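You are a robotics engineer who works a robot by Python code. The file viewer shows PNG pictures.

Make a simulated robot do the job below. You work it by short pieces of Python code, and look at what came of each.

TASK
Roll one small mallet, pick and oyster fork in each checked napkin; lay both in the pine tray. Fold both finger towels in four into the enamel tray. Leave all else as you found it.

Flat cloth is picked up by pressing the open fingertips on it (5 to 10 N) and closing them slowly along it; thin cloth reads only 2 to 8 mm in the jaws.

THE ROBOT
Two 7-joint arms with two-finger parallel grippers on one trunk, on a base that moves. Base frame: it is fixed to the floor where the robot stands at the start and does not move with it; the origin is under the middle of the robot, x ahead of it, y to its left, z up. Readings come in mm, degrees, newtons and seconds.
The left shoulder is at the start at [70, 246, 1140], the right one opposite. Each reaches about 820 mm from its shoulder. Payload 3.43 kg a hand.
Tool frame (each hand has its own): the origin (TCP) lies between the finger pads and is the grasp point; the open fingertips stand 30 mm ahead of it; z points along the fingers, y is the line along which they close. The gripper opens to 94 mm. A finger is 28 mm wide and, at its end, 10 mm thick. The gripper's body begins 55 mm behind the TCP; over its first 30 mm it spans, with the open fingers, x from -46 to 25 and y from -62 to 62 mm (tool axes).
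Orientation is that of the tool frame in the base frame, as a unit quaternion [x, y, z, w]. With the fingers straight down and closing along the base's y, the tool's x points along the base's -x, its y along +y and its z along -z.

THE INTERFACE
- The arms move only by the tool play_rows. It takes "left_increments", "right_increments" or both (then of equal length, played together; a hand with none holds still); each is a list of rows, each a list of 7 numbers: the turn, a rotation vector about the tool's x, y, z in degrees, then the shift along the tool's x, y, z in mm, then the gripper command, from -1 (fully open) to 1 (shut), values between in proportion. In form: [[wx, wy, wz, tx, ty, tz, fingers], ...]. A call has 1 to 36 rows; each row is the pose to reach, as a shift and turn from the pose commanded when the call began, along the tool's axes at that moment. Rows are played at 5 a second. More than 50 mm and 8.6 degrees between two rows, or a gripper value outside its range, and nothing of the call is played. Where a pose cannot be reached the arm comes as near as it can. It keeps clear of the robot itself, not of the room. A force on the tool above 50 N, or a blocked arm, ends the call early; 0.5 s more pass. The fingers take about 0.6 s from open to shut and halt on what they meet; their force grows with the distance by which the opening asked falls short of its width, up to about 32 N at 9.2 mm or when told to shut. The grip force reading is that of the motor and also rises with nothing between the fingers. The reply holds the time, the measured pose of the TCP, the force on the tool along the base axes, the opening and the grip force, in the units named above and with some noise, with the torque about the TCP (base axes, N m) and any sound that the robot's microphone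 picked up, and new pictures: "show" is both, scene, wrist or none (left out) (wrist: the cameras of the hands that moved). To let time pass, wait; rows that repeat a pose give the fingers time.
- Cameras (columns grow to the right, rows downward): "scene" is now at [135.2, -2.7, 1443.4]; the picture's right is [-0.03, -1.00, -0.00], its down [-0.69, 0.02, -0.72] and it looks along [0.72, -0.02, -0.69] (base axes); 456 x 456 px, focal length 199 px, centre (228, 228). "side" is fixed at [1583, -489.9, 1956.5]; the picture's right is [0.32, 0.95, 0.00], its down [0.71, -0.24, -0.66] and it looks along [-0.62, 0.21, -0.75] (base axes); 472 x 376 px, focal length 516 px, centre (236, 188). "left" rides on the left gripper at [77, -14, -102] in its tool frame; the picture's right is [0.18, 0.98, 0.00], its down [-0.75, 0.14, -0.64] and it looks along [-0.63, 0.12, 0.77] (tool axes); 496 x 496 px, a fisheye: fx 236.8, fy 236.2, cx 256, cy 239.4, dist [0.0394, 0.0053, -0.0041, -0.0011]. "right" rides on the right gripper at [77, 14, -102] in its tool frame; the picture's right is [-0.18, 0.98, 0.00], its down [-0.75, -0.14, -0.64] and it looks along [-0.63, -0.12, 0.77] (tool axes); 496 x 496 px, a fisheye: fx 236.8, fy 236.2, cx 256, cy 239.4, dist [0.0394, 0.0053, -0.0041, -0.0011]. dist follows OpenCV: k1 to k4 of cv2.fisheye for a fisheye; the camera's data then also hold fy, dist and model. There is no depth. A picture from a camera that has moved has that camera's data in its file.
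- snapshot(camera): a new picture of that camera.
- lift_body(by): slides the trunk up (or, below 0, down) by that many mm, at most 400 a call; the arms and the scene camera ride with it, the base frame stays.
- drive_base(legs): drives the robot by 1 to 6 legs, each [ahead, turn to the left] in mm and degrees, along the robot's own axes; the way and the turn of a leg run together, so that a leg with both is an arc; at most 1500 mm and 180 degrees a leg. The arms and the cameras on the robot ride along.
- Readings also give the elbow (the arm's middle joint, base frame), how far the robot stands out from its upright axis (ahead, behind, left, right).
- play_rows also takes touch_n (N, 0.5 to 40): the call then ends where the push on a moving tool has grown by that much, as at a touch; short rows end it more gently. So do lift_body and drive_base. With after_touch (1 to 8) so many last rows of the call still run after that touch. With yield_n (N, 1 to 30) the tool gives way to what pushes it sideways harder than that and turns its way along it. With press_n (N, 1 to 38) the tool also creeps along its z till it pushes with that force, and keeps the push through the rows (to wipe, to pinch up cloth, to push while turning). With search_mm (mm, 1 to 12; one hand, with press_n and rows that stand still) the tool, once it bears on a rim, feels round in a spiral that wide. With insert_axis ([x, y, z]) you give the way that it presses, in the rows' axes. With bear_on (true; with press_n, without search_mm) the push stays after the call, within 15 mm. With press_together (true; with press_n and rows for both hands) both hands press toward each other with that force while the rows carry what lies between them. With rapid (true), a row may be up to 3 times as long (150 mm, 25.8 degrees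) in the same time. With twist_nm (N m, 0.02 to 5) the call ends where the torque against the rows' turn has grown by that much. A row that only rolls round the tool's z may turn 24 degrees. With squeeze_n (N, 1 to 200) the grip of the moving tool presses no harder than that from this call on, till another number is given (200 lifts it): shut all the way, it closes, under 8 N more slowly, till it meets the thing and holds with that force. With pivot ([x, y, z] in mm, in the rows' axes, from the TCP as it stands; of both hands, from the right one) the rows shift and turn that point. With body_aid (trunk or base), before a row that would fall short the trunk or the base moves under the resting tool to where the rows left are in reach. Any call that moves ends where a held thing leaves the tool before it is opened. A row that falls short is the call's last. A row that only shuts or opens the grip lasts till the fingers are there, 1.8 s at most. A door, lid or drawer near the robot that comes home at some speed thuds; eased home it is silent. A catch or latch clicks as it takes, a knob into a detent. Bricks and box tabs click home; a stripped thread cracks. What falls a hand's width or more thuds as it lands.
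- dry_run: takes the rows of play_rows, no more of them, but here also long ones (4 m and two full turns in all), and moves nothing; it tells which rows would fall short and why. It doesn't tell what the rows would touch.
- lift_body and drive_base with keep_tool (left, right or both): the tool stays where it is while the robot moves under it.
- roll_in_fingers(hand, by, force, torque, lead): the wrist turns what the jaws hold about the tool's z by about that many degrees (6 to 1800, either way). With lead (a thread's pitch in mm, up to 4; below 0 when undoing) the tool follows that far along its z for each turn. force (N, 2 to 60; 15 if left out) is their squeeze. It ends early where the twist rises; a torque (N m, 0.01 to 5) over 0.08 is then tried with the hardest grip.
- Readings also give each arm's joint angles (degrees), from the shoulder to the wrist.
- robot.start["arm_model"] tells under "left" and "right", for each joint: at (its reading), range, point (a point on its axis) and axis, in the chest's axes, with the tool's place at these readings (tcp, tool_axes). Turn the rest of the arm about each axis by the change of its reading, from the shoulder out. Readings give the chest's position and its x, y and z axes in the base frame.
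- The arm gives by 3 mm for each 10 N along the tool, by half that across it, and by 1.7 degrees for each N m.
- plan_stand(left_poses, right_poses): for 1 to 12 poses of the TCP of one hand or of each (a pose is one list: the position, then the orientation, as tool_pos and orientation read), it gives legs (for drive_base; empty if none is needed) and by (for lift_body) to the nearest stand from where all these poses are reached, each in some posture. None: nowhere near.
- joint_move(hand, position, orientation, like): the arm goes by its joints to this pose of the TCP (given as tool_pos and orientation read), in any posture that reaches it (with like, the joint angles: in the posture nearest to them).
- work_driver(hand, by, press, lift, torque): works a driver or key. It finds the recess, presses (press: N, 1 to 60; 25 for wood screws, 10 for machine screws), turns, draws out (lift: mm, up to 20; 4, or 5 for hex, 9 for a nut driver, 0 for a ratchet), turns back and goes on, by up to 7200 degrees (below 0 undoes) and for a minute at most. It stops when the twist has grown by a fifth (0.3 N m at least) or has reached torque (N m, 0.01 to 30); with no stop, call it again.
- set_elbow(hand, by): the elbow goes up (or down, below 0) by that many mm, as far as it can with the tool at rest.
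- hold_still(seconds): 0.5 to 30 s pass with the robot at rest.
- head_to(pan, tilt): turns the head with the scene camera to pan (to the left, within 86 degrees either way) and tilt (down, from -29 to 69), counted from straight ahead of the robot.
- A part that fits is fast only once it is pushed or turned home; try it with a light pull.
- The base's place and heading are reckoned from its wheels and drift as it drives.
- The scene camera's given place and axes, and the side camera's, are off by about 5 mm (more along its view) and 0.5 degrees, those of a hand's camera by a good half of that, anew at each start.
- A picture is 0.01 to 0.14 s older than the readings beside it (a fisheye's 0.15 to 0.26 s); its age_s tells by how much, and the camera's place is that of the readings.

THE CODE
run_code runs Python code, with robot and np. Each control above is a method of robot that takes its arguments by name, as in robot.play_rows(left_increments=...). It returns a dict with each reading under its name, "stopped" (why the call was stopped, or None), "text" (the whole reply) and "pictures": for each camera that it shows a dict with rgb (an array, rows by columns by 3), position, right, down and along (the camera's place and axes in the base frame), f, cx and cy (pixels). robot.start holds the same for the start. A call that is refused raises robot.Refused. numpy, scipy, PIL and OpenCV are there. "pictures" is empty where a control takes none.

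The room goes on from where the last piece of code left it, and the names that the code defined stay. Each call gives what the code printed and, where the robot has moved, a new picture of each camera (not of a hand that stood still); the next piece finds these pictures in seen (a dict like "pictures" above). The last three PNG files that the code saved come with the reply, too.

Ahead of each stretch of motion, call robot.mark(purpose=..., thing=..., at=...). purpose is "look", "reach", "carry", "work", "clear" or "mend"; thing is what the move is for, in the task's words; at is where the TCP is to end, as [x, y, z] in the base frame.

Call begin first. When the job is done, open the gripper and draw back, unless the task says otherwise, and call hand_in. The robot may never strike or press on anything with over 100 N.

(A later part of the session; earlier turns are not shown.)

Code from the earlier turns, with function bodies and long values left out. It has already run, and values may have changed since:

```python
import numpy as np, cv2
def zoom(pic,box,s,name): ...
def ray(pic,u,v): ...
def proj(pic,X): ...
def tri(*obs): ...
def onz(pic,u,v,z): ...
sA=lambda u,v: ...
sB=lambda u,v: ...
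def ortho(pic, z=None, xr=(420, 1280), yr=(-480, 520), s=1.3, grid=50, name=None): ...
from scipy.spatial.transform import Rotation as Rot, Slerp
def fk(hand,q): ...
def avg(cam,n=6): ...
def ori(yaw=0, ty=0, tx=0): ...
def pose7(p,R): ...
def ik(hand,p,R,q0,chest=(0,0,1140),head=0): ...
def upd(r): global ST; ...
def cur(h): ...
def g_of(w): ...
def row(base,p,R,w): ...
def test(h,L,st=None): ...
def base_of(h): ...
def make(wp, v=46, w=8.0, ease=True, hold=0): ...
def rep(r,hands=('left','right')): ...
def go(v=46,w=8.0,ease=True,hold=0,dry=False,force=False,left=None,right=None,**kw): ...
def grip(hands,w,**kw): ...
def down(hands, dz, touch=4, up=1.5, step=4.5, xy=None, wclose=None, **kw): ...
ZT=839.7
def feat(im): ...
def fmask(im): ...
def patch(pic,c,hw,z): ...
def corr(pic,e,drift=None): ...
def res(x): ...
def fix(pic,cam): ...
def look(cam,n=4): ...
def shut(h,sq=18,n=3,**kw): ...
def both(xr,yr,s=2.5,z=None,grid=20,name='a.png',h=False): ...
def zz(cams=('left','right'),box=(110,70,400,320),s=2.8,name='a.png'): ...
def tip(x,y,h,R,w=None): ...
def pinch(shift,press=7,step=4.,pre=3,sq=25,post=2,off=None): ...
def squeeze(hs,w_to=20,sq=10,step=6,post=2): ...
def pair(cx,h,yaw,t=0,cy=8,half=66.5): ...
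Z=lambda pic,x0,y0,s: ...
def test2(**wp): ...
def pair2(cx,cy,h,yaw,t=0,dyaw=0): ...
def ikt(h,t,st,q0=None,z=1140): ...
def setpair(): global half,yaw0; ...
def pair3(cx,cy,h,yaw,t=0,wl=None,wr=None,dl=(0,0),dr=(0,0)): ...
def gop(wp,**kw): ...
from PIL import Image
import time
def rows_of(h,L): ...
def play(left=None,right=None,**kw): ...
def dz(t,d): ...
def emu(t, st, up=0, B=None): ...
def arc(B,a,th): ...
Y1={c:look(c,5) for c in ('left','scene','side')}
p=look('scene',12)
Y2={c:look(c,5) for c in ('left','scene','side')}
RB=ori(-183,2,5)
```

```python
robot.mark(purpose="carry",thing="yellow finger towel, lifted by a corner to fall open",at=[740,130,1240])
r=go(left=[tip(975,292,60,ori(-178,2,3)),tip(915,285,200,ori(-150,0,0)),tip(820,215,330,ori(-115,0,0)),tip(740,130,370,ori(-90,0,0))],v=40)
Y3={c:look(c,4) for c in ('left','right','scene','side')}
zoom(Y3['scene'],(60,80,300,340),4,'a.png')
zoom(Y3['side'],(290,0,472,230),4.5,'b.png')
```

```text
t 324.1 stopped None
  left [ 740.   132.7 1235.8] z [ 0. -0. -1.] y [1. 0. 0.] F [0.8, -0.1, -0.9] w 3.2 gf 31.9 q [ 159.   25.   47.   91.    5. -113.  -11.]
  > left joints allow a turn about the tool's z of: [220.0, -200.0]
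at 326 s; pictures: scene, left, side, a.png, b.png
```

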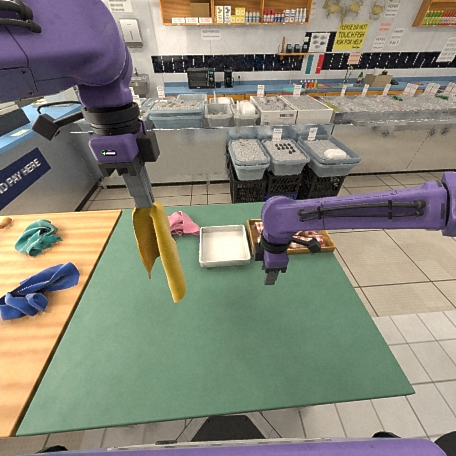

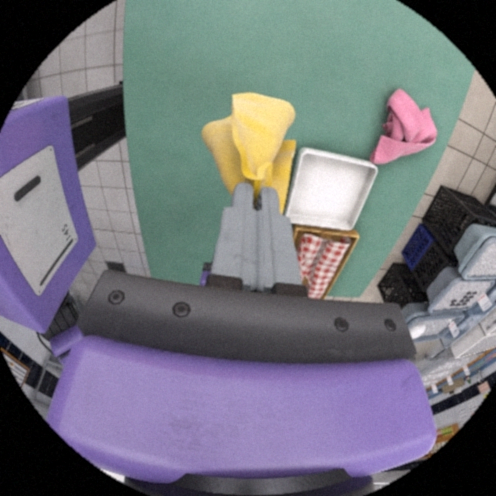

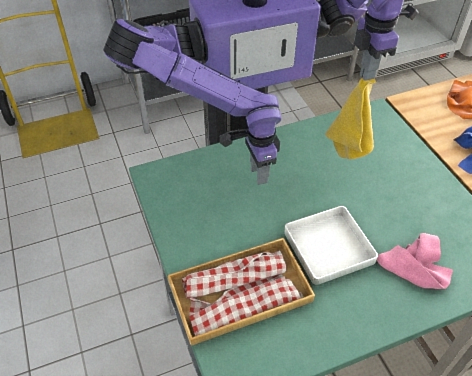

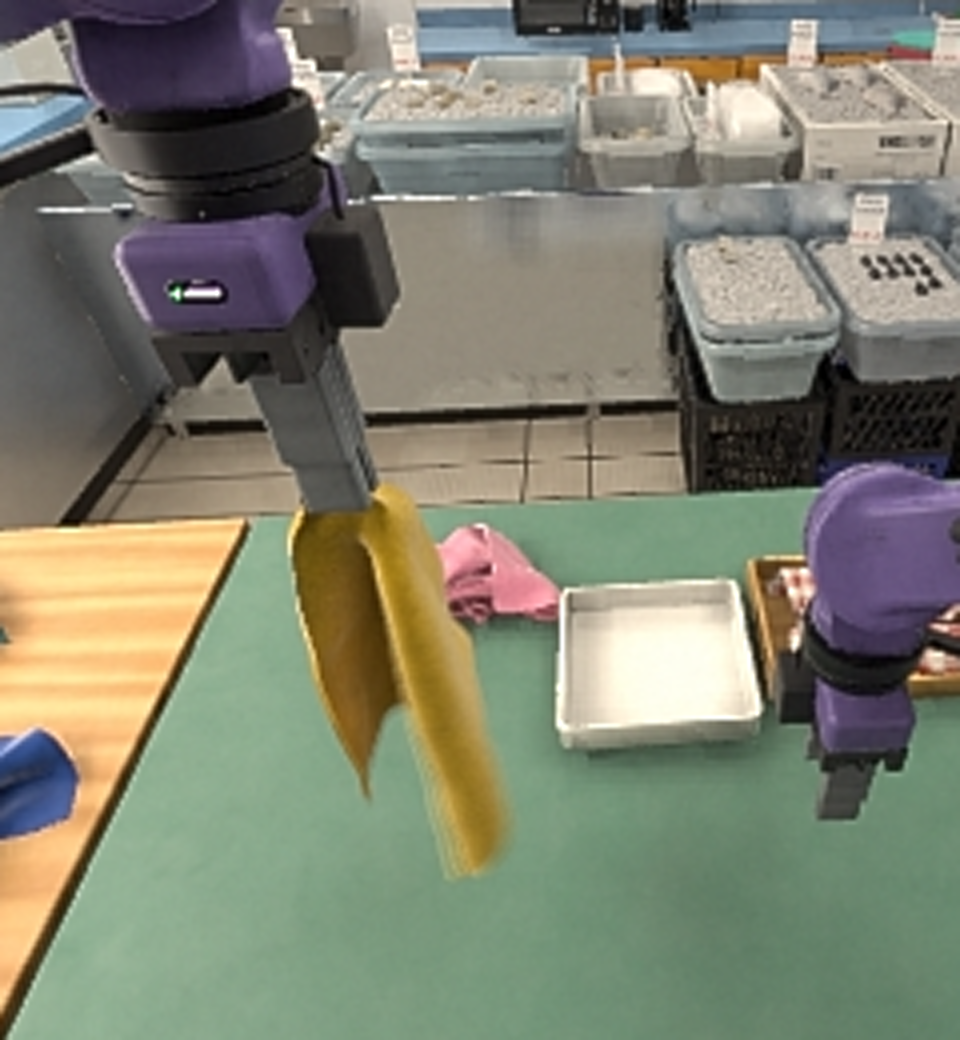

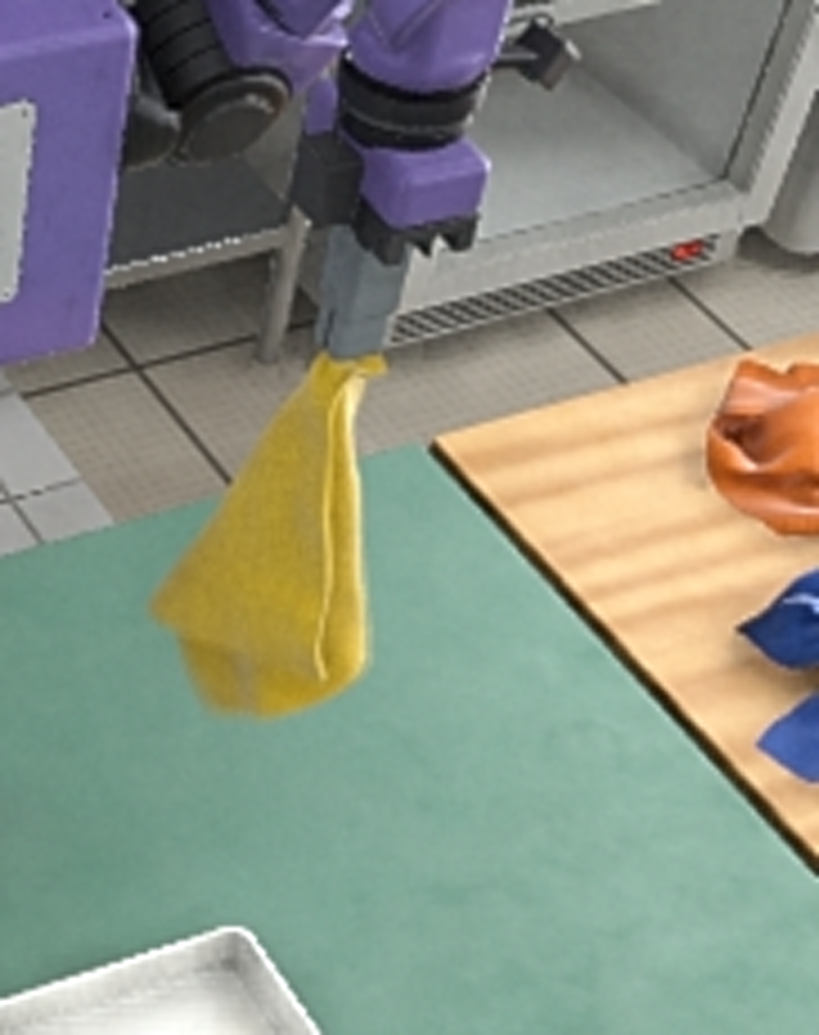

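```python
Y3={c:look(c,4) for c in ('scene','side','left','right')}
def zimg(p,box,s):
    x0,y0,x1,y1=box
    return cv2.resize(np.ascontiguousarray(p['rgb'][y0:y1,x0:x1]),None,fx=s,fy=s,interpolation=cv2.INTER_CUBIC)
def hs(ims,name='a.png'):
    H=max(i.shape[0] for i in ims)
    Image.fromarray(np.hstack([np.pad(i,((0,H-i.shape[0]),(0,4),(0,0))) for i in ims])).save(name)
hs([zimg(Y3['scene'],(120,185,205,315),7),zimg(Y3['side'],(315,60,395,175),8)])
hs([zimg(Y3['left'],(185,75,315,225),6)],'b.png')
```

```text
at 330 s; pictures: a.png, b.png
```

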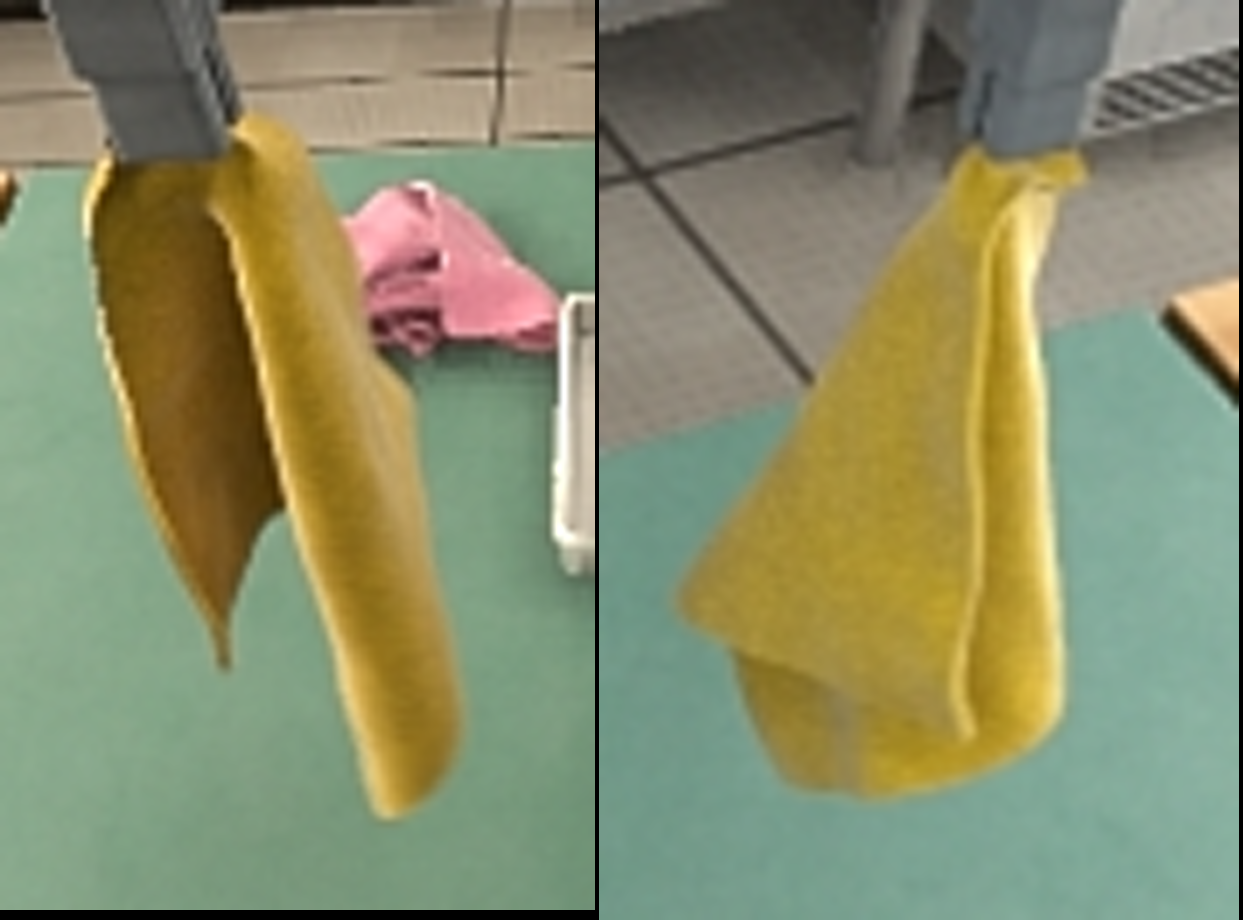

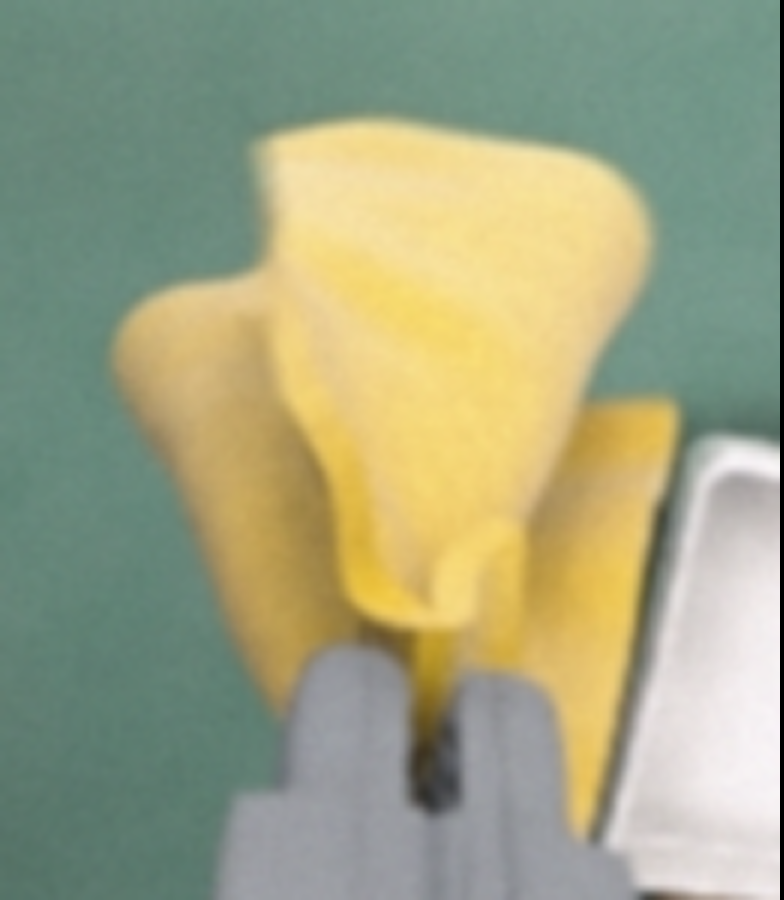

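```python
Cc=tri((Y3['scene'],120+222/7-.5,185+668/7-.5),(Y3['left'],185+255/6-.5,75+148/6-.5));print('C',Cc)
Ac=tri((Y3['side'],315+369/8-.5,60+738/8-.5),(Y3['left'],185+672/6-.5,75+402/6-.5));print('A',Ac)
Fc=tri((Y3['side'],315+(675-599)/8-.5,60+600/8-.5),(Y3['scene'],120+415/7-.5,185+400/7-.5));print('fold',Fc)
Dc=tri((Y3['scene'],120+455/7-.5,185+760/7-.5),(Y3['side'],315+(770-599)/8-.5,60+770/8-.5));print('D',Dc)
tp=cur('left')[0]-[0,0,30];print(tp,np.linalg.norm(Cc[0]-tp),np.linalg.norm(Ac[0]-tp))
```

```text
C (array([ 699.5,  163.6, 1014.8]), [0.7, 0.7])
A (array([ 800.9,  126.6, 1015.5]), [1.7, 1.7])
fold (array([ 756.3,   68. , 1069.5]), [29.1, 29.1])
D (array([715.8, 107.4, 921.6]), [7.2, 7.2])
[ 740.   132.7 1205.8] 197.67665517202582 199.900250124906
at 330 s; pictures: none, as the robot has not moved
```

```python
Ap=Ac[0]
print('lobe',tri((Y3['side'],315+455/8-.5,60+715/8-.5),(Y3['left'],185+635/6-.5,75+200/6-.5)))
# edge BA' point higher up
for vs in (650,560,450,350):
    pass
o,d1=ray(Y3['side'],315+369/8-.5,60+738/8-.5);_,d2=ray(Y3['side'],315+(850-599)/8-.5,60+690/8-.5);_,d3=ray(Y3['side'],315+(968-599)/8-.5,60+580/8-.5)
ol,e1=ray(Y3['left'],185+672/6-.5,75+402/6-.5);_,e2=ray(Y3['left'],185+590/6-.5,75+402/6-.5);_,e3=ray(Y3['left'],185+630/6-.5,75+640/6-.5)
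u=np.cross(np.cross(d1,d2),np.cross(e1,e2));u/=np.linalg.norm(u)
e=np.cross(np.cross(d1,d3),np.cross(e1,e3));e/=np.linalg.norm(e)
print('u',u,'e',e,u@e)
e0=(tp+[0,-14,0]-Ap);e0/=np.linalg.norm(e0)
u2=np.cross(np.cross(d1,d2),e0);u2/=np.linalg.norm(u2);print(e0,u2)
# silhouette carving of the hanging towel
def ymask(p):
    im=cv2.cvtColor(p['rgb'],cv2.COLOR_RGB2HSV)
    return (im[...,0]>17)&(im[...,0]<34)&(im[...,1]>95)
zoom(Y3['right'],(100,150,400,330),4,'a.png')
```

```text
lobe (array([785. , 168.7, 997.8]), [3.1, 3.1])
u [-0.89780803 -0.30264201 -0.31991961] e [-0.1848593  -0.10357889  0.97729139] -0.11533918748197595
[-0.30455593 -0.03950726  0.95167477] [0.89599006 0.32712723 0.30031582]
at 330 s; pictures: a.png
```

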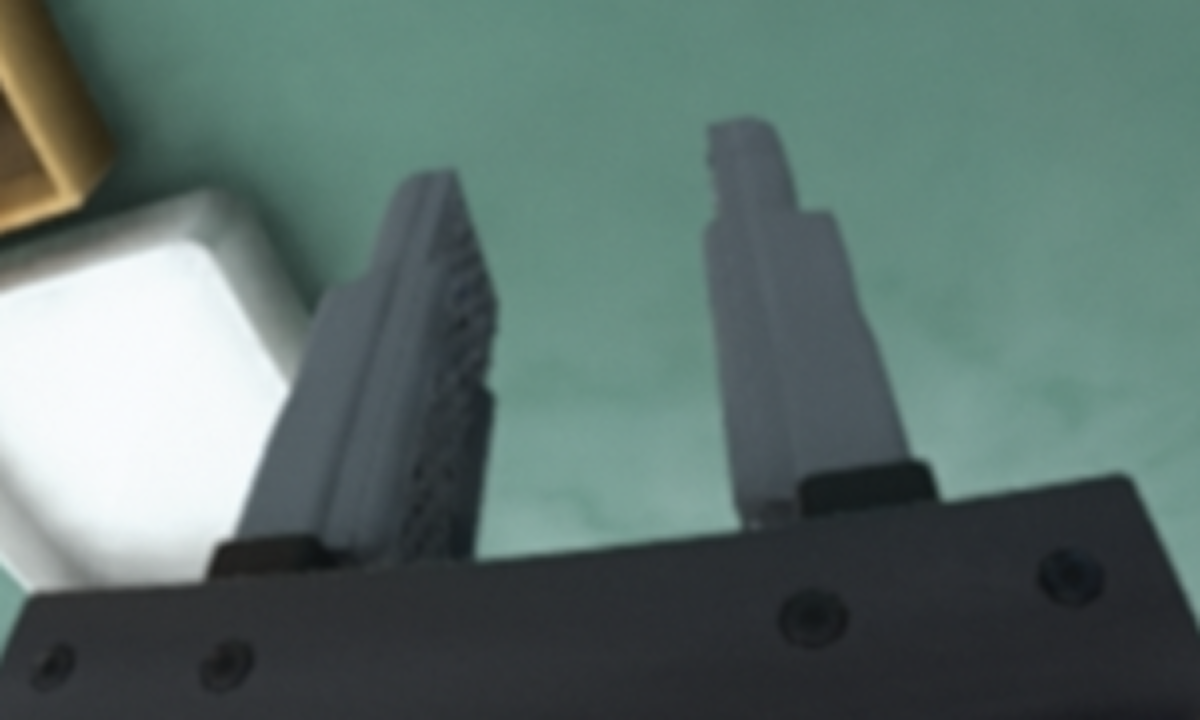

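```python
def frame(z,x):
    z=np.array(z,float);z/=np.linalg.norm(z);x=np.array(x,float);x-=z*(x@z);x/=np.linalg.norm(x)
    return np.stack([x,np.cross(z,x),z],1)
th=-100
Rz=Rot.from_euler('z',th,degrees=True).as_matrix()
newtp=np.array([760,110,tp[2]+2])
A2=newtp+Rz@(Ap-tp);uu=Rz@(-u2);ee=Rz@e0
RG=frame(uu,-ee)
pg=A2+17*ee+20*uu-30*uu
print(A2,RG,pg)
pre=pg-60*RG[:,2]
Rmid=Slerp([0,1],Rot.from_matrix([cur('right')[1],RG]))(.5).as_matrix()
robot.mark(purpose="reach",thing="second corner of the yellow finger towel",at=[float(x) for x in pg])
r=go(left=[(newtp*0.5+tp*0.5+[0,0,30],ori(-90+th/2),None),(newtp+[0,0,30],ori(-90+th),None)],right=[((cur('right')[0]+pre)/2+[0,-15,10],Rmid,40),(pre,RG,42)],w=6)
```

```text
[ 743.41749869   51.08446173 1017.5       ] [[-0.01397853 -0.98593048 -0.16657039]
 [-0.3067894  -0.15432287  0.939183  ]
 [-0.95167477  0.06423043 -0.30031582]] [ 745.32083763   46.90805154 1036.6816292 ]
t 333.8 stopped None
  left [ 760.7  109.8 1238.5] z [-0.  0. -1.] y [-0.17 -0.99 -0.  ] F [-0.2, -0.1, -0.3] w 3.0 gf 32.2 q [ 136.   29.   77.   84.   -3. -133.  -86.]
  right [ 756.    -9.9 1055.3] z [-0.16  0.94 -0.3 ] y [-0.99 -0.15  0.07] F [-3.5, -1.0, 1.7] w 40.6 gf 0.0 q [ 94.  49.  81. 106.  -4. -50. -64.]
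  > left joints allow a turn about the tool's z of: [120.0, -300.0]
  > right joints allow a turn about the tool's z of: [280.0, -150.0]
at 334 s; pictures: scene, right, left, side
```

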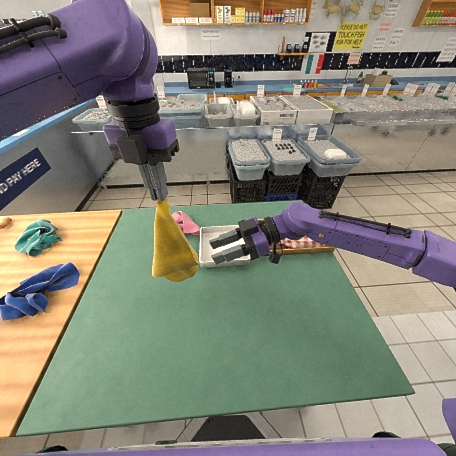

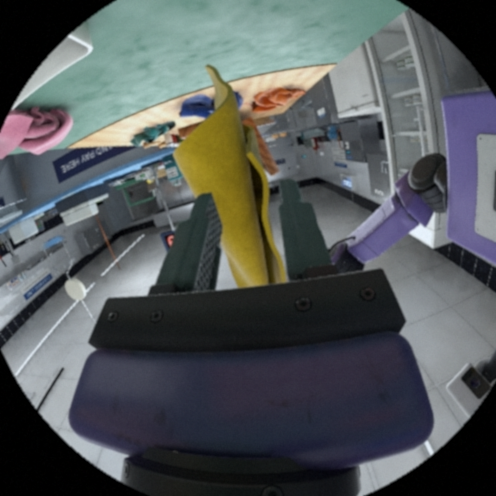

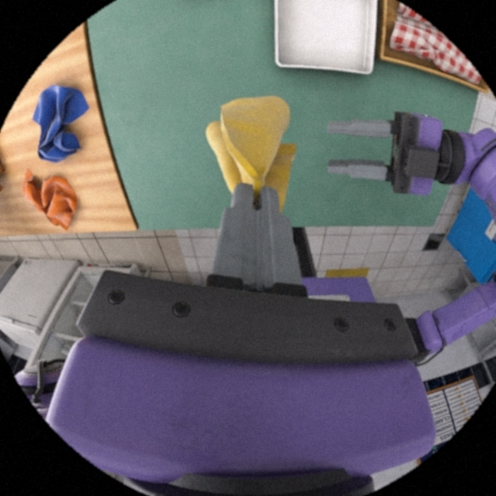

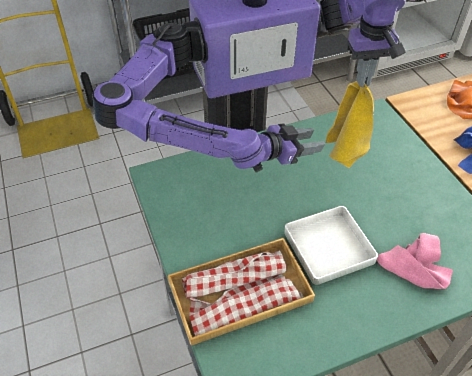

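```python
time.sleep(2)
Y4={c:look(c,4) for c in ('scene','side','left','right')}
hs([zimg(Y4['scene'],(130,175,270,315),5),zimg(Y4['side'],(270,50,410,190),5)])
hs([zimg(Y4['left'],(165,60,345,240),4),zimg(Y4['right'],(130,60,370,300),3)],'b.png')
for c in Y4: print(c,proj(Y4[c],A2))
```

```text
scene [199.40397962 262.90794627]
side [323.81218355 142.79375879]
left [296.98566389 141.6517133 ]
right [247.34755395 155.6099497 ]
at 338 s; pictures: a.png, b.png
```

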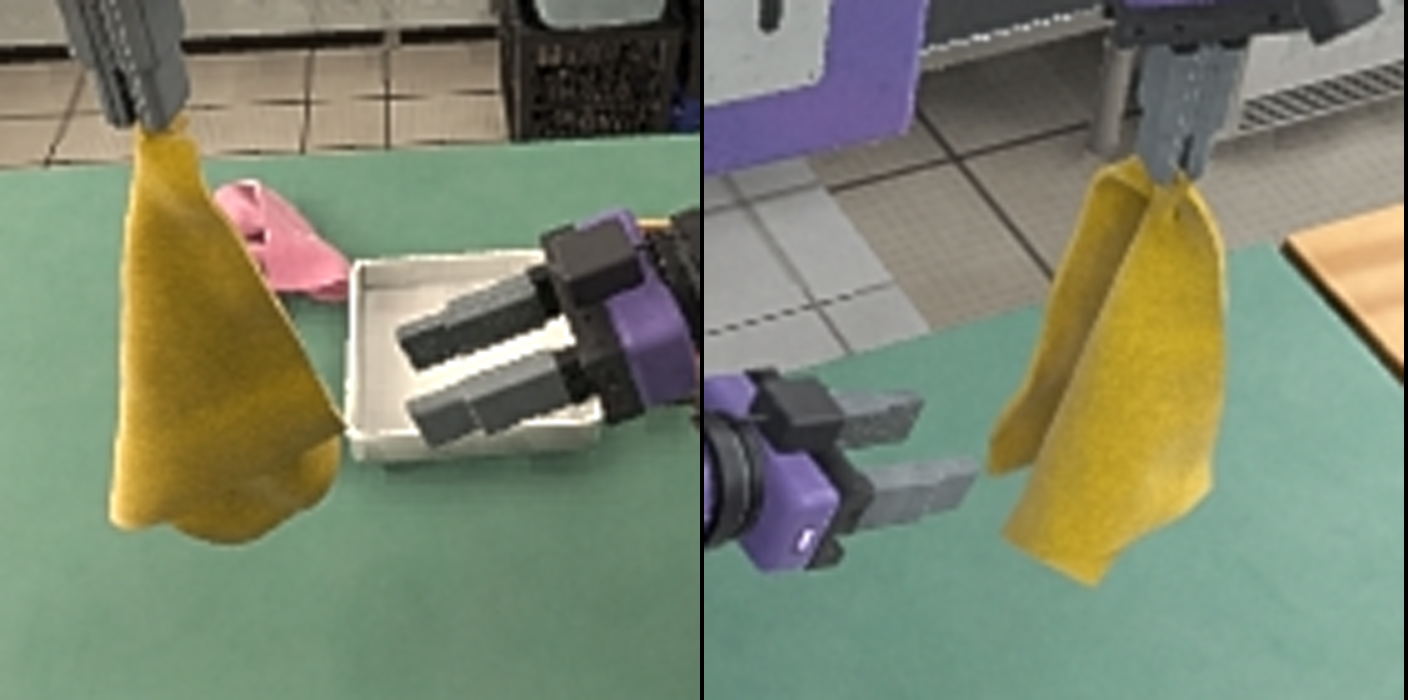

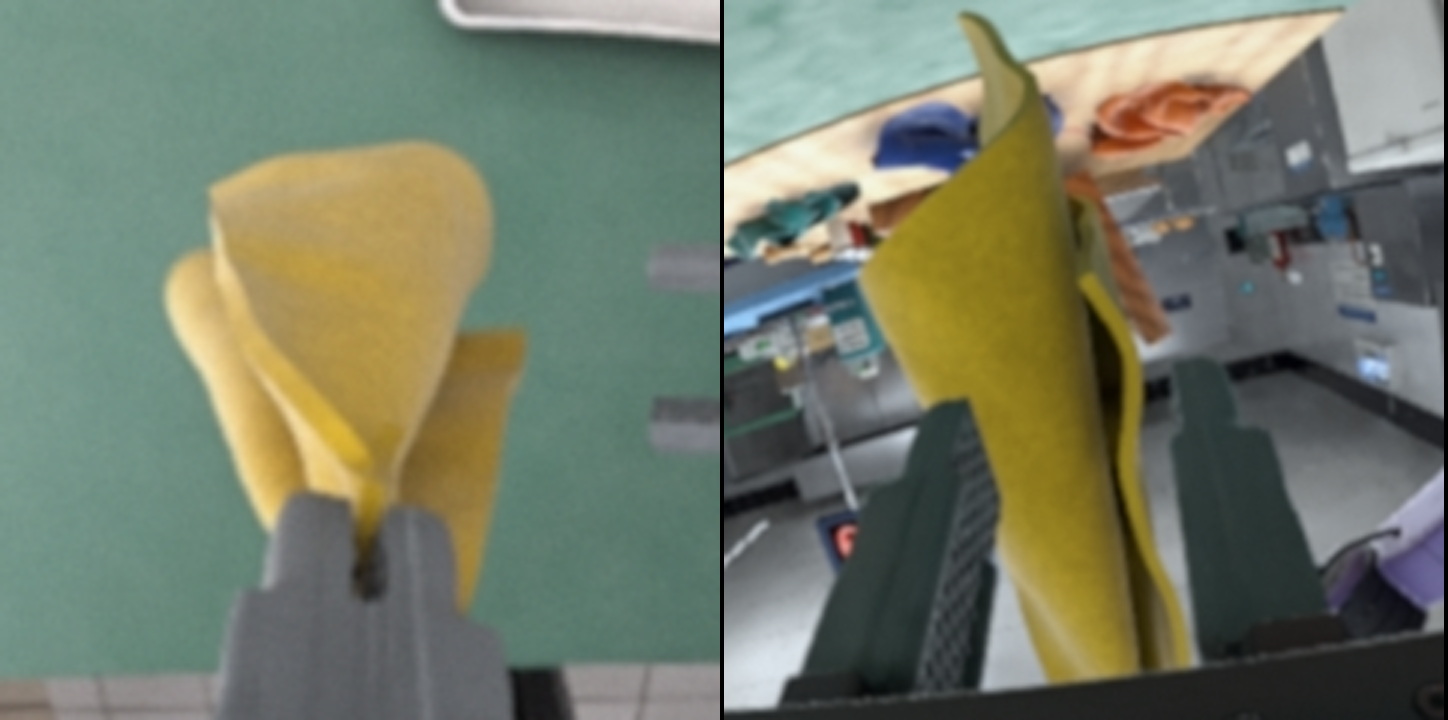

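```python
pr,Rr=cur('right')
Aa=tri((Y4['scene'],130+347/5-.5,175+430/5-.5),(Y4['left'],165+525/4-.5,60+332/4-.5),(Y4['right'],130+(1086-724)/3-.5,60+277/3-.5),(Y4['side'],270+(990-704)/5-.5,50+473/5-.5));print(Aa, Rr.T@(Aa[0]-pr))
Aa=tri((Y4['left'],165+525/4-.5,60+332/4-.5),(Y4['right'],130+(1086-724)/3-.5,60+277/3-.5));print(Aa, Rr.T@(Aa[0]-pr))
# edge points: rays of the right camera cut with the plane of the edge seen by the scene camera
o,d1=ray(Y4['scene'],130+347/5-.5,175+430/5-.5);_,d2=ray(Y4['scene'],130+270/5-.5,175+290/5-.5);n=np.cross(d1,d2)
for uv in ((1086,277),(1110,315),(1132,360),(1135,410),(1128,470),(1135,530)):
    q,e=ray(Y4['right'],130+(uv[0]-724)/3-.5,60+uv[1]/3-.5);X=q+e*((o-q)@n)/(e@n);print(X.round(1),(Rr.T@(X-pr)).round(1))
Lb=tri((Y4['left'],165+492/4-.5,60+215/4-.5),(Y4['side'],270+(1005-704)/5-.5,50+535/5-.5));print('lobe',Lb,Rr.T@(Lb[0]-pr))
```

```text
(array([ 745.2,   54. , 1017.4]), [4.9, 3.2, 5.2, 5.0]) [16.73209582 -1.46188318 73.17212493]
(array([ 741. ,   52.2, 1015.2]), [0.4, 0.4]) [19.45208522  2.80422625 72.8228858 ]
[ 740.9   47.3 1015.2] [21.   3.6 68.2]
[ 737.5   47.8 1025.9] [10.7  7.7 66.1]
[ 734.7   49.1 1038.5] [-1.7 11.1 64. ]
[ 736.6   53.1 1052.2] [-15.9   9.5  63.3]
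[ 741.8   59.6 1069.7] [-34.7   4.5  63.4]
[ 743.7   64.9 1089.7] [-55.5   3.2  62.1]
lobe (array([774.8,  60.8, 991.2]), [3.8, 3.8]) [ 39.06247893 -33.42948774  82.56713686]
at 338 s; pictures: none, as the robot has not moved
```

```python
tg=pr+Rr@[1,8,61]
r=go(right=[(pr+Rr@[0,6,25],Rr,38),(tg,Rr,32)],v=22)
r=shut('right',25,2)
Y5={c:look(c,3) for c in ('scene','side','left','right')}
hs([zimg(Y5['scene'],(130,175,270,315),5),zimg(Y5['side'],(270,50,410,190),5)])
hs([zimg(Y5['left'],(165,60,345,240),4),zimg(Y5['right'],(130,60,370,300),3)],'b.png')
```

```text
t 339.1 stopped None
  right [ 738.1   45.8 1037.1] z [-0.17  0.94 -0.3 ] y [-0.99 -0.15  0.07] F [-3.8, -1.2, 1.7] w 32.6 gf 0.1 q [ 93.  41.  79. 107.  -8. -40. -66.]
  > right joints allow a turn about the tool's z of: [290.0, -150.0]
t 340.6 stopped None
  right [ 737.8   46.1 1037.3] z [-0.16  0.94 -0.3 ] y [-0.99 -0.15  0.07] F [-3.8, -0.6, 1.4] w 2.9 gf 31.1 q [ 93.  41.  79. 107.  -8. -40. -66.]
  > right joints allow a turn about the tool's z of: [290.0, -150.0]
at 341 s; pictures: scene, right, side, a.png, b.png
```

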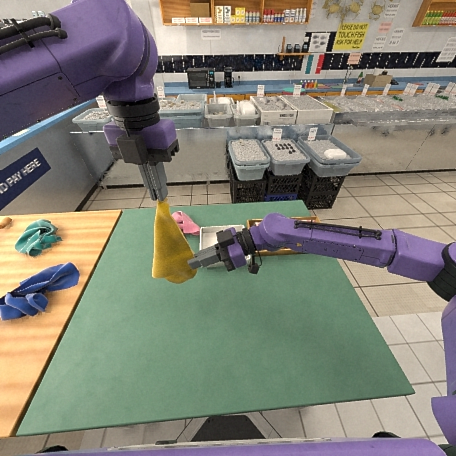

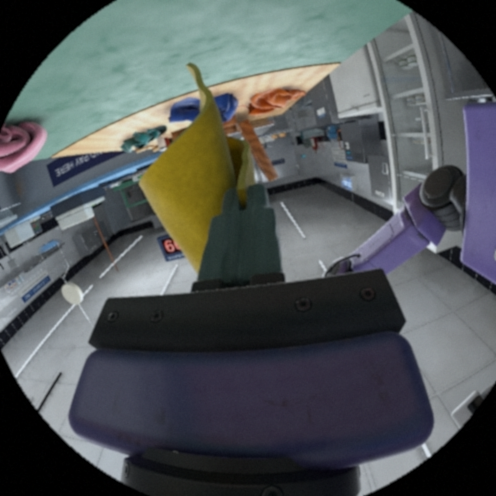

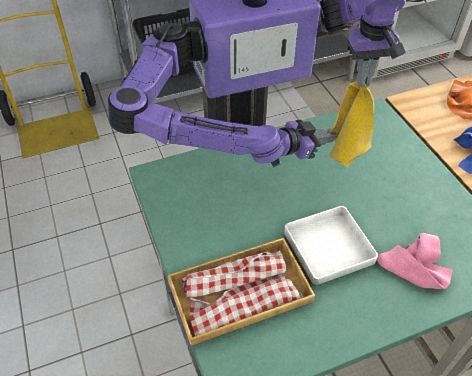

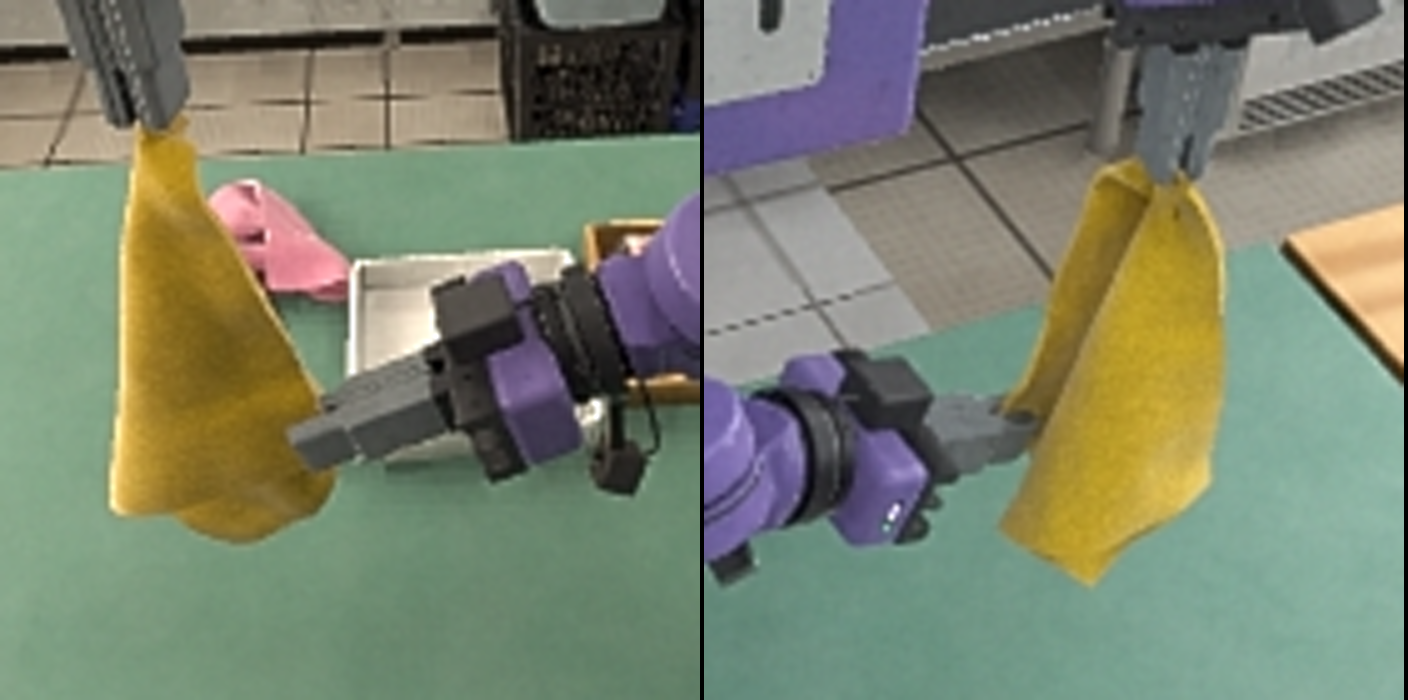

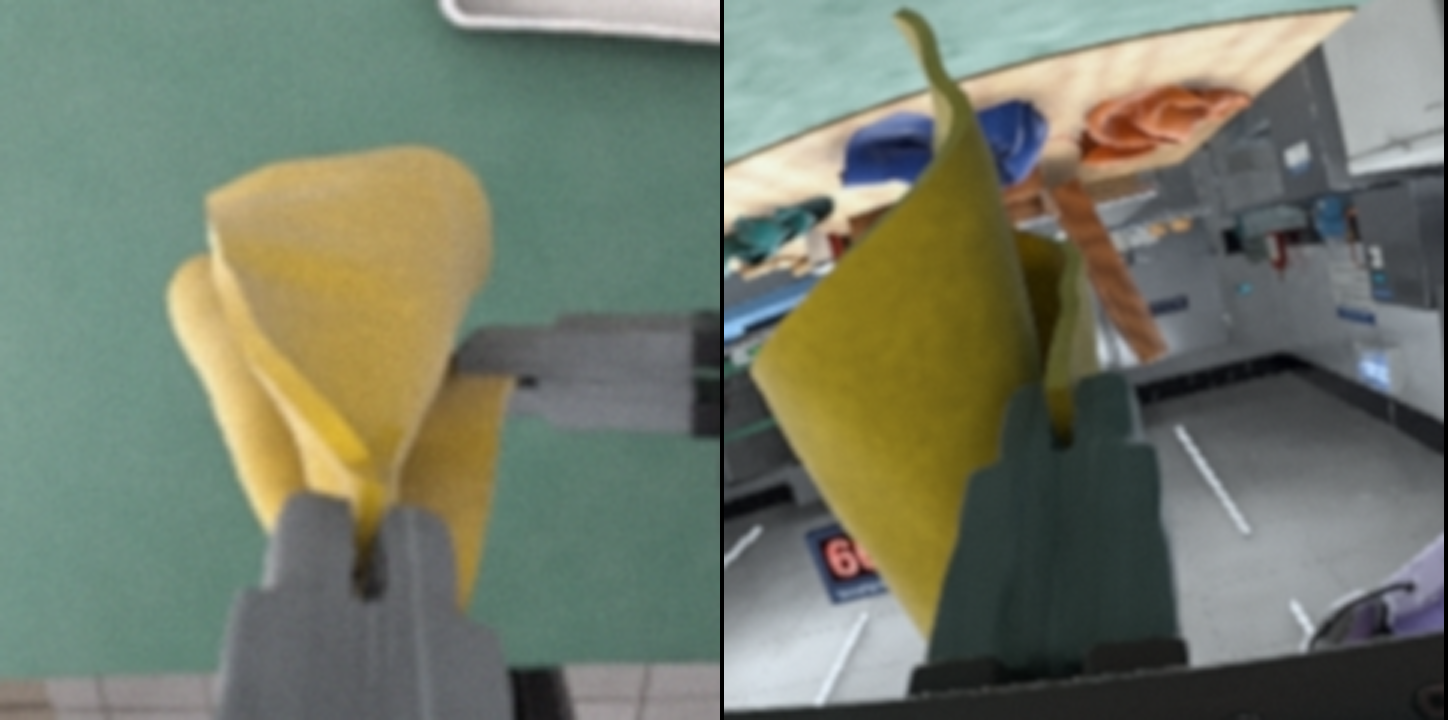

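```python
def tipof(h): p,R=cur(h);return p+30*R[:,2]
tl,tr_=tipof('left'),tipof('right');Rl0,Rr0=cur('left')[1],cur('right')[1]
m0=(tl+tr_)/2;d0=tl-tr_;D0=np.linalg.norm(d0)
m1=np.array([780,0,ZT+275]);d1=np.array([0,1.,0]);D1=182
sr=Slerp([0,1],Rot.from_matrix([Rr0,ori(90)]));sl=Slerp([0,1],Rot.from_matrix([Rl0,ori(-90)]))
Lw=[];Rw=[]
for s in (.2,.4,.6,.8,1):
    d=(1-s)*d0/D0+s*d1;d/=np.linalg.norm(d);D=(1-s)*D0+s*D1-8*np.sin(np.pi*s);m=(1-s)*m0+s*m1
    Ra,Rb=sl(s).as_matrix(),sr(s).as_matrix()
    Lw.append((m+d*D/2-30*Ra[:,2],Ra,None));Rw.append((m-d*D/2-30*Rb[:,2],Rb,None))
robot.mark(purpose="work",thing="spread the yellow finger towel",at=[780,91,ZT+305])
r=go(left=Lw,right=Rw,w=7)
time.sleep(1.5)
Y5={c:look(c,3) for c in ('scene','side','left','right')}
hs([zimg(Y5['scene'],(150,175,310,335),4.4),zimg(Y5['side'],(240,50,400,210),4.4)])
hs([zimg(Y5['left'],(130,40,370,300),3),zimg(Y5['right'],(130,40,370,300),3)],'b.png')
```

```text
t 344.2 stopped None
  left [ 779.6   91.2 1144.3] z [ 0. -0. -1.] y [ 1.   -0.01  0.  ] F [0.9, -0.5, -0.9] w 3.0 gf 32.2 q [146.  21.  50.  92.  -9. -98. -14.]
  right [ 780.4  -90.9 1144.3] z [-0.  0. -1.] y [-1. -0.  0.] F [-0.4, 0.3, -0.8] w 2.9 gf 30.0 q [144.  21.  53.  90. -10. -99. -10.]
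  > left joints allow a turn about the tool's z of: [220.0, -200.0]
  > right joints allow a turn about the tool's z of: [210.0, -220.0]
at 345 s; pictures: scene, right, left, side, a.png, b.png
```

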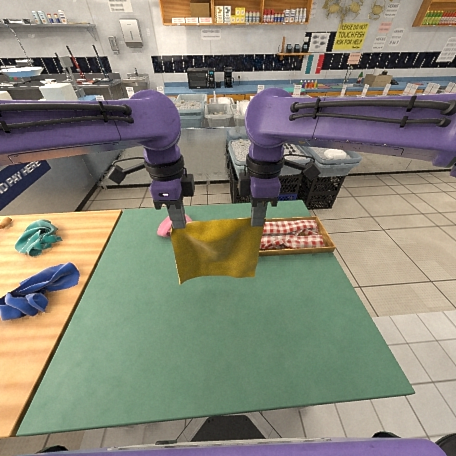

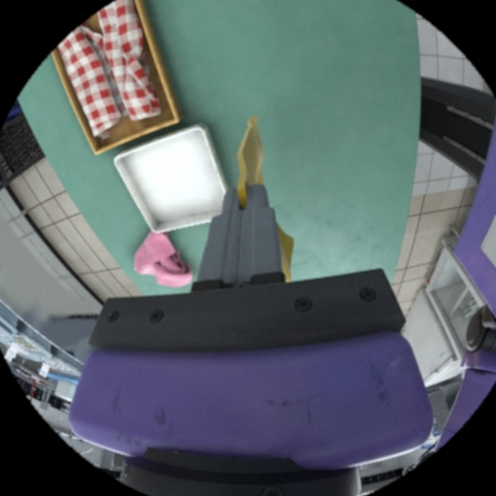

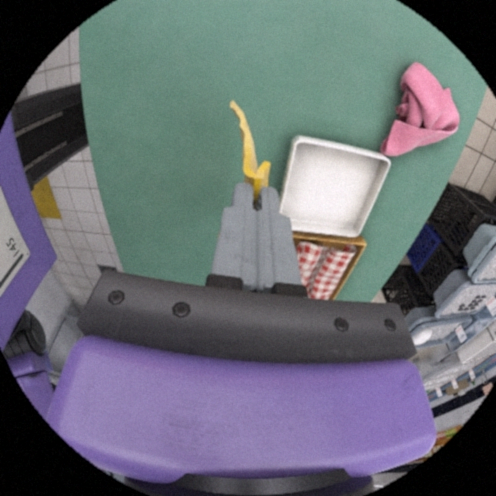

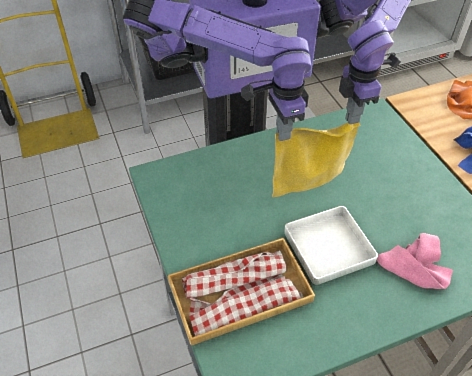

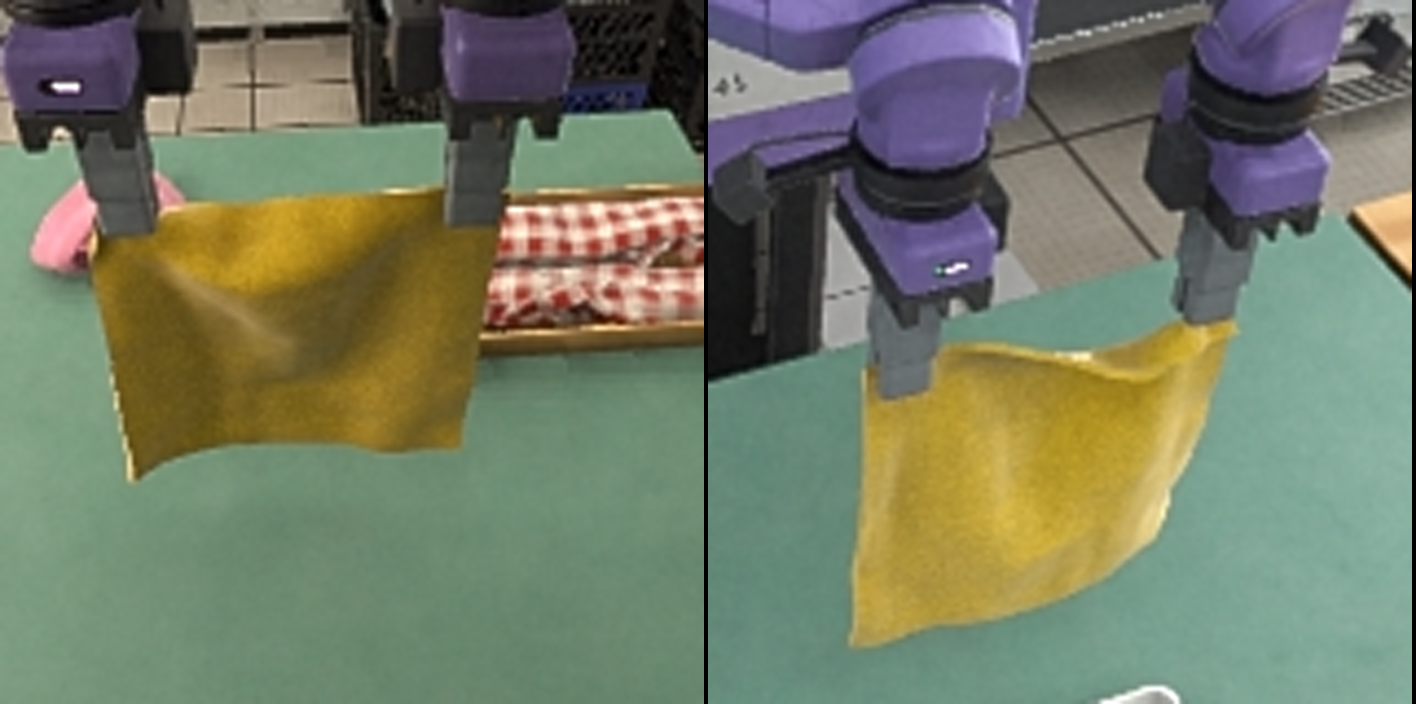

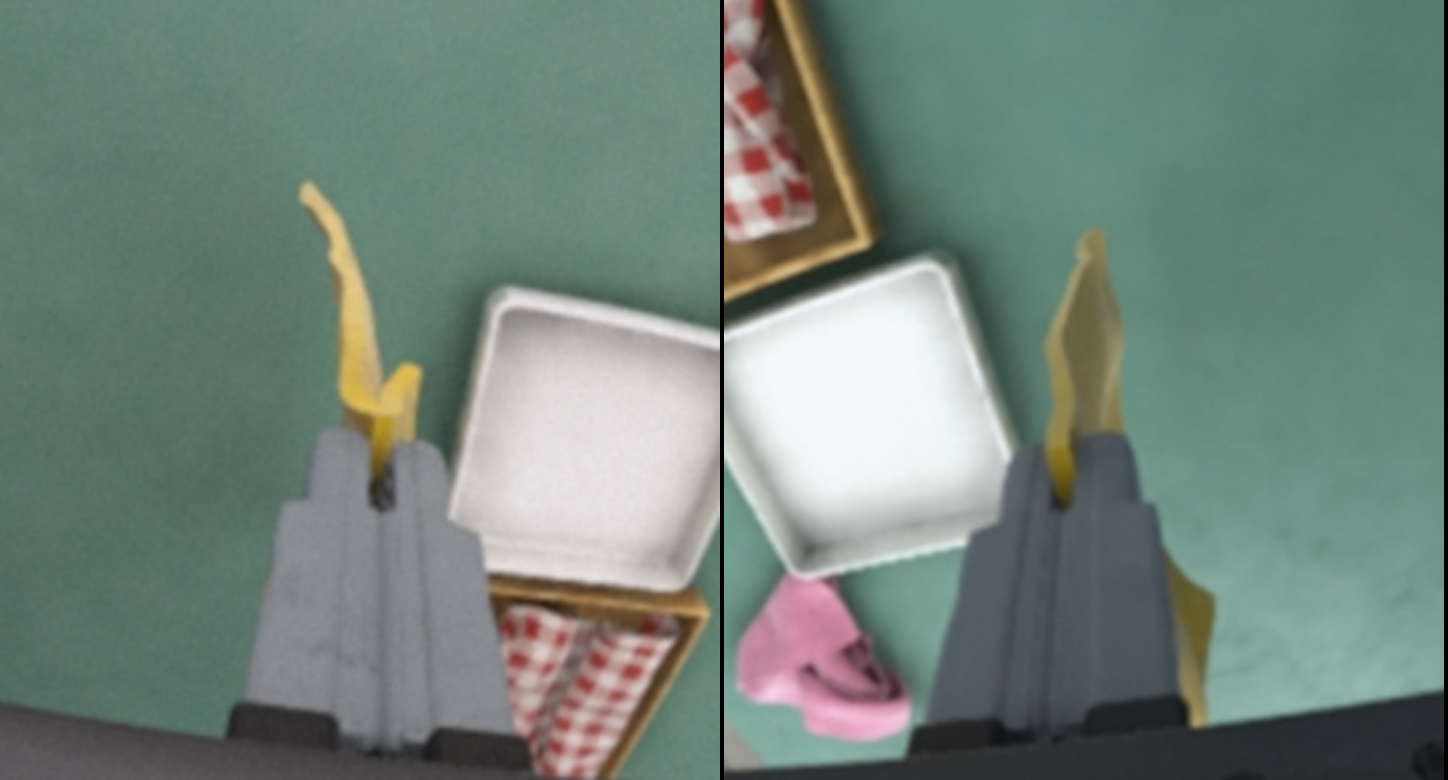

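```python
a=tri((Y5['scene'],150+134/4.4-.5,175+482/4.4-.5),(Y5['left'],130+305/3-.5,40+183/3-.5));print(a)
b=tri((Y5['scene'],150+462/4.4-.5,175+447/4.4-.5),(Y5['right'],130+(1095-724)/3-.5,40+231/3-.5),(Y5['side'],240+(851-708)/4.4-.5,50+646/4.4-.5));print(b)
print(np.linalg.norm(a[0]-b[0]),tipof('left'),tipof('right'))
print(tri((Y5['scene'],150+508/4.4-.5,175+190/4.4-.5),(Y5['side'],240+(866-708)/4.4-.5,50+370/4.4-.5)))
half=94
for x in (640,610,590):
  for t in (0,15,30):
    wp=[pair3(790,0,200,0,0),pair3(700,0,90,0,t),pair3(x,0,20,0,t)]
    print(x,t,test2(left=[a for a,b in wp],right=[b for a,b in wp])[:100])
```

```text
(array([744.8, 119.1, 915.5]), [0.7, 0.7])
(array([ 776.3, -102.4,  896.4]), [1.9, 0.6, 2.5])
224.54244587605257 [ 779.68450459   91.11489608 1114.30023973] [ 780.3575674   -90.77270219 1114.30030009]
(array([ 781.8, -108. , 1131.7]), [0.8, 0.8])
640 0 every row is in reach
640 15 every row is in reach
640 30 left hand would fall short: row 3 (row 3: joint 4 at its end (1 is at the shoulder); short by 58.0 m
610 0 every row is in reach
610 15 left hand would fall short: row 3 (row 3: joint 4 at its end (1 is at the shoulder); short by 15.0 m
610 30 left hand would fall short: row 3 (row 3: joint 4 at its end (1 is at the shoulder); short by 87.0 m
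590 0 every row is in reach
590 15 left hand would fall short: row 3 (row 3: joint 4 at its end (1 is at the shoulder); short by 41.0 m
590 30 left hand would fall short: row 3 (row 3: joint 4 at its end (1 is at the shoulder); short by 108.0
at 345 s; pictures: scene, side
```

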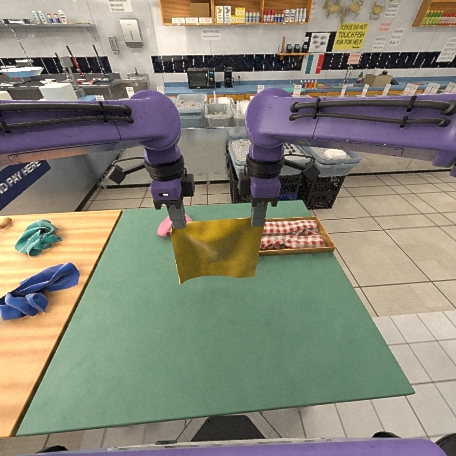

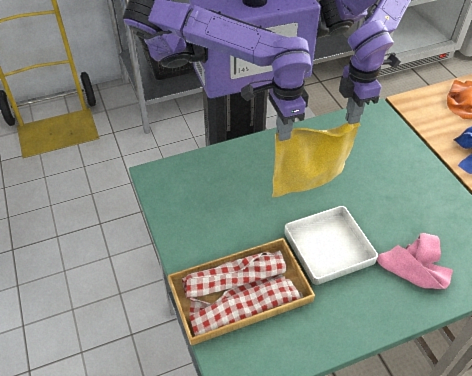

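```python
half=96
def lay(x,h,s,t=0,cy=0,yaw=2.5,off=8): return pair3(x,cy,h,yaw,t,None,None,(off*s,-off*(1-abs(s))),(-off*s,off*(1-abs(s))))
robot.mark(purpose="work",thing="lay the yellow finger towel flat",at=[620,96,ZT+65])
r=gop([lay(808,250,0),lay(800,218,0),lay(752,182,.1),lay(695,130,.3),lay(645,75,.6),lay(612,35,.9)],v=26)
Y6={c:look(c,3) for c in ('scene','side','left','right')}
both((560,880),(-160,160),s=2.4,z=ZT+3,h=True)
hs([zimg(Y6['left'],(100,40,470,330),2),zimg(Y6['right'],(30,40,400,330),2)],'b.png')
```

```text
t 348.9 stopped None
  left [614.8  94.6 904.5] z [ 0. -0. -1.] y [ 1.    0.05 -0.  ] F [0.9, -0.7, -0.3] w 3.0 gf 32.4 q [141.  18.  38. 136. -54. -46.   8.]
  right [609.3 -97.4 904.6] z [ 0. -0. -1.] y [-1.   -0.04 -0.  ] F [0.2, -0.1, 0.2] w 2.9 gf 30.1 q [137.  20.  43. 136. -57. -51.  10.]
  > left joints allow a turn about the tool's z of: [200.0, -200.0]
  > right joints allow a turn about the tool's z of: [220.0, -200.0]
at 349 s; pictures: scene, right, left, side, a.png, b.png
```

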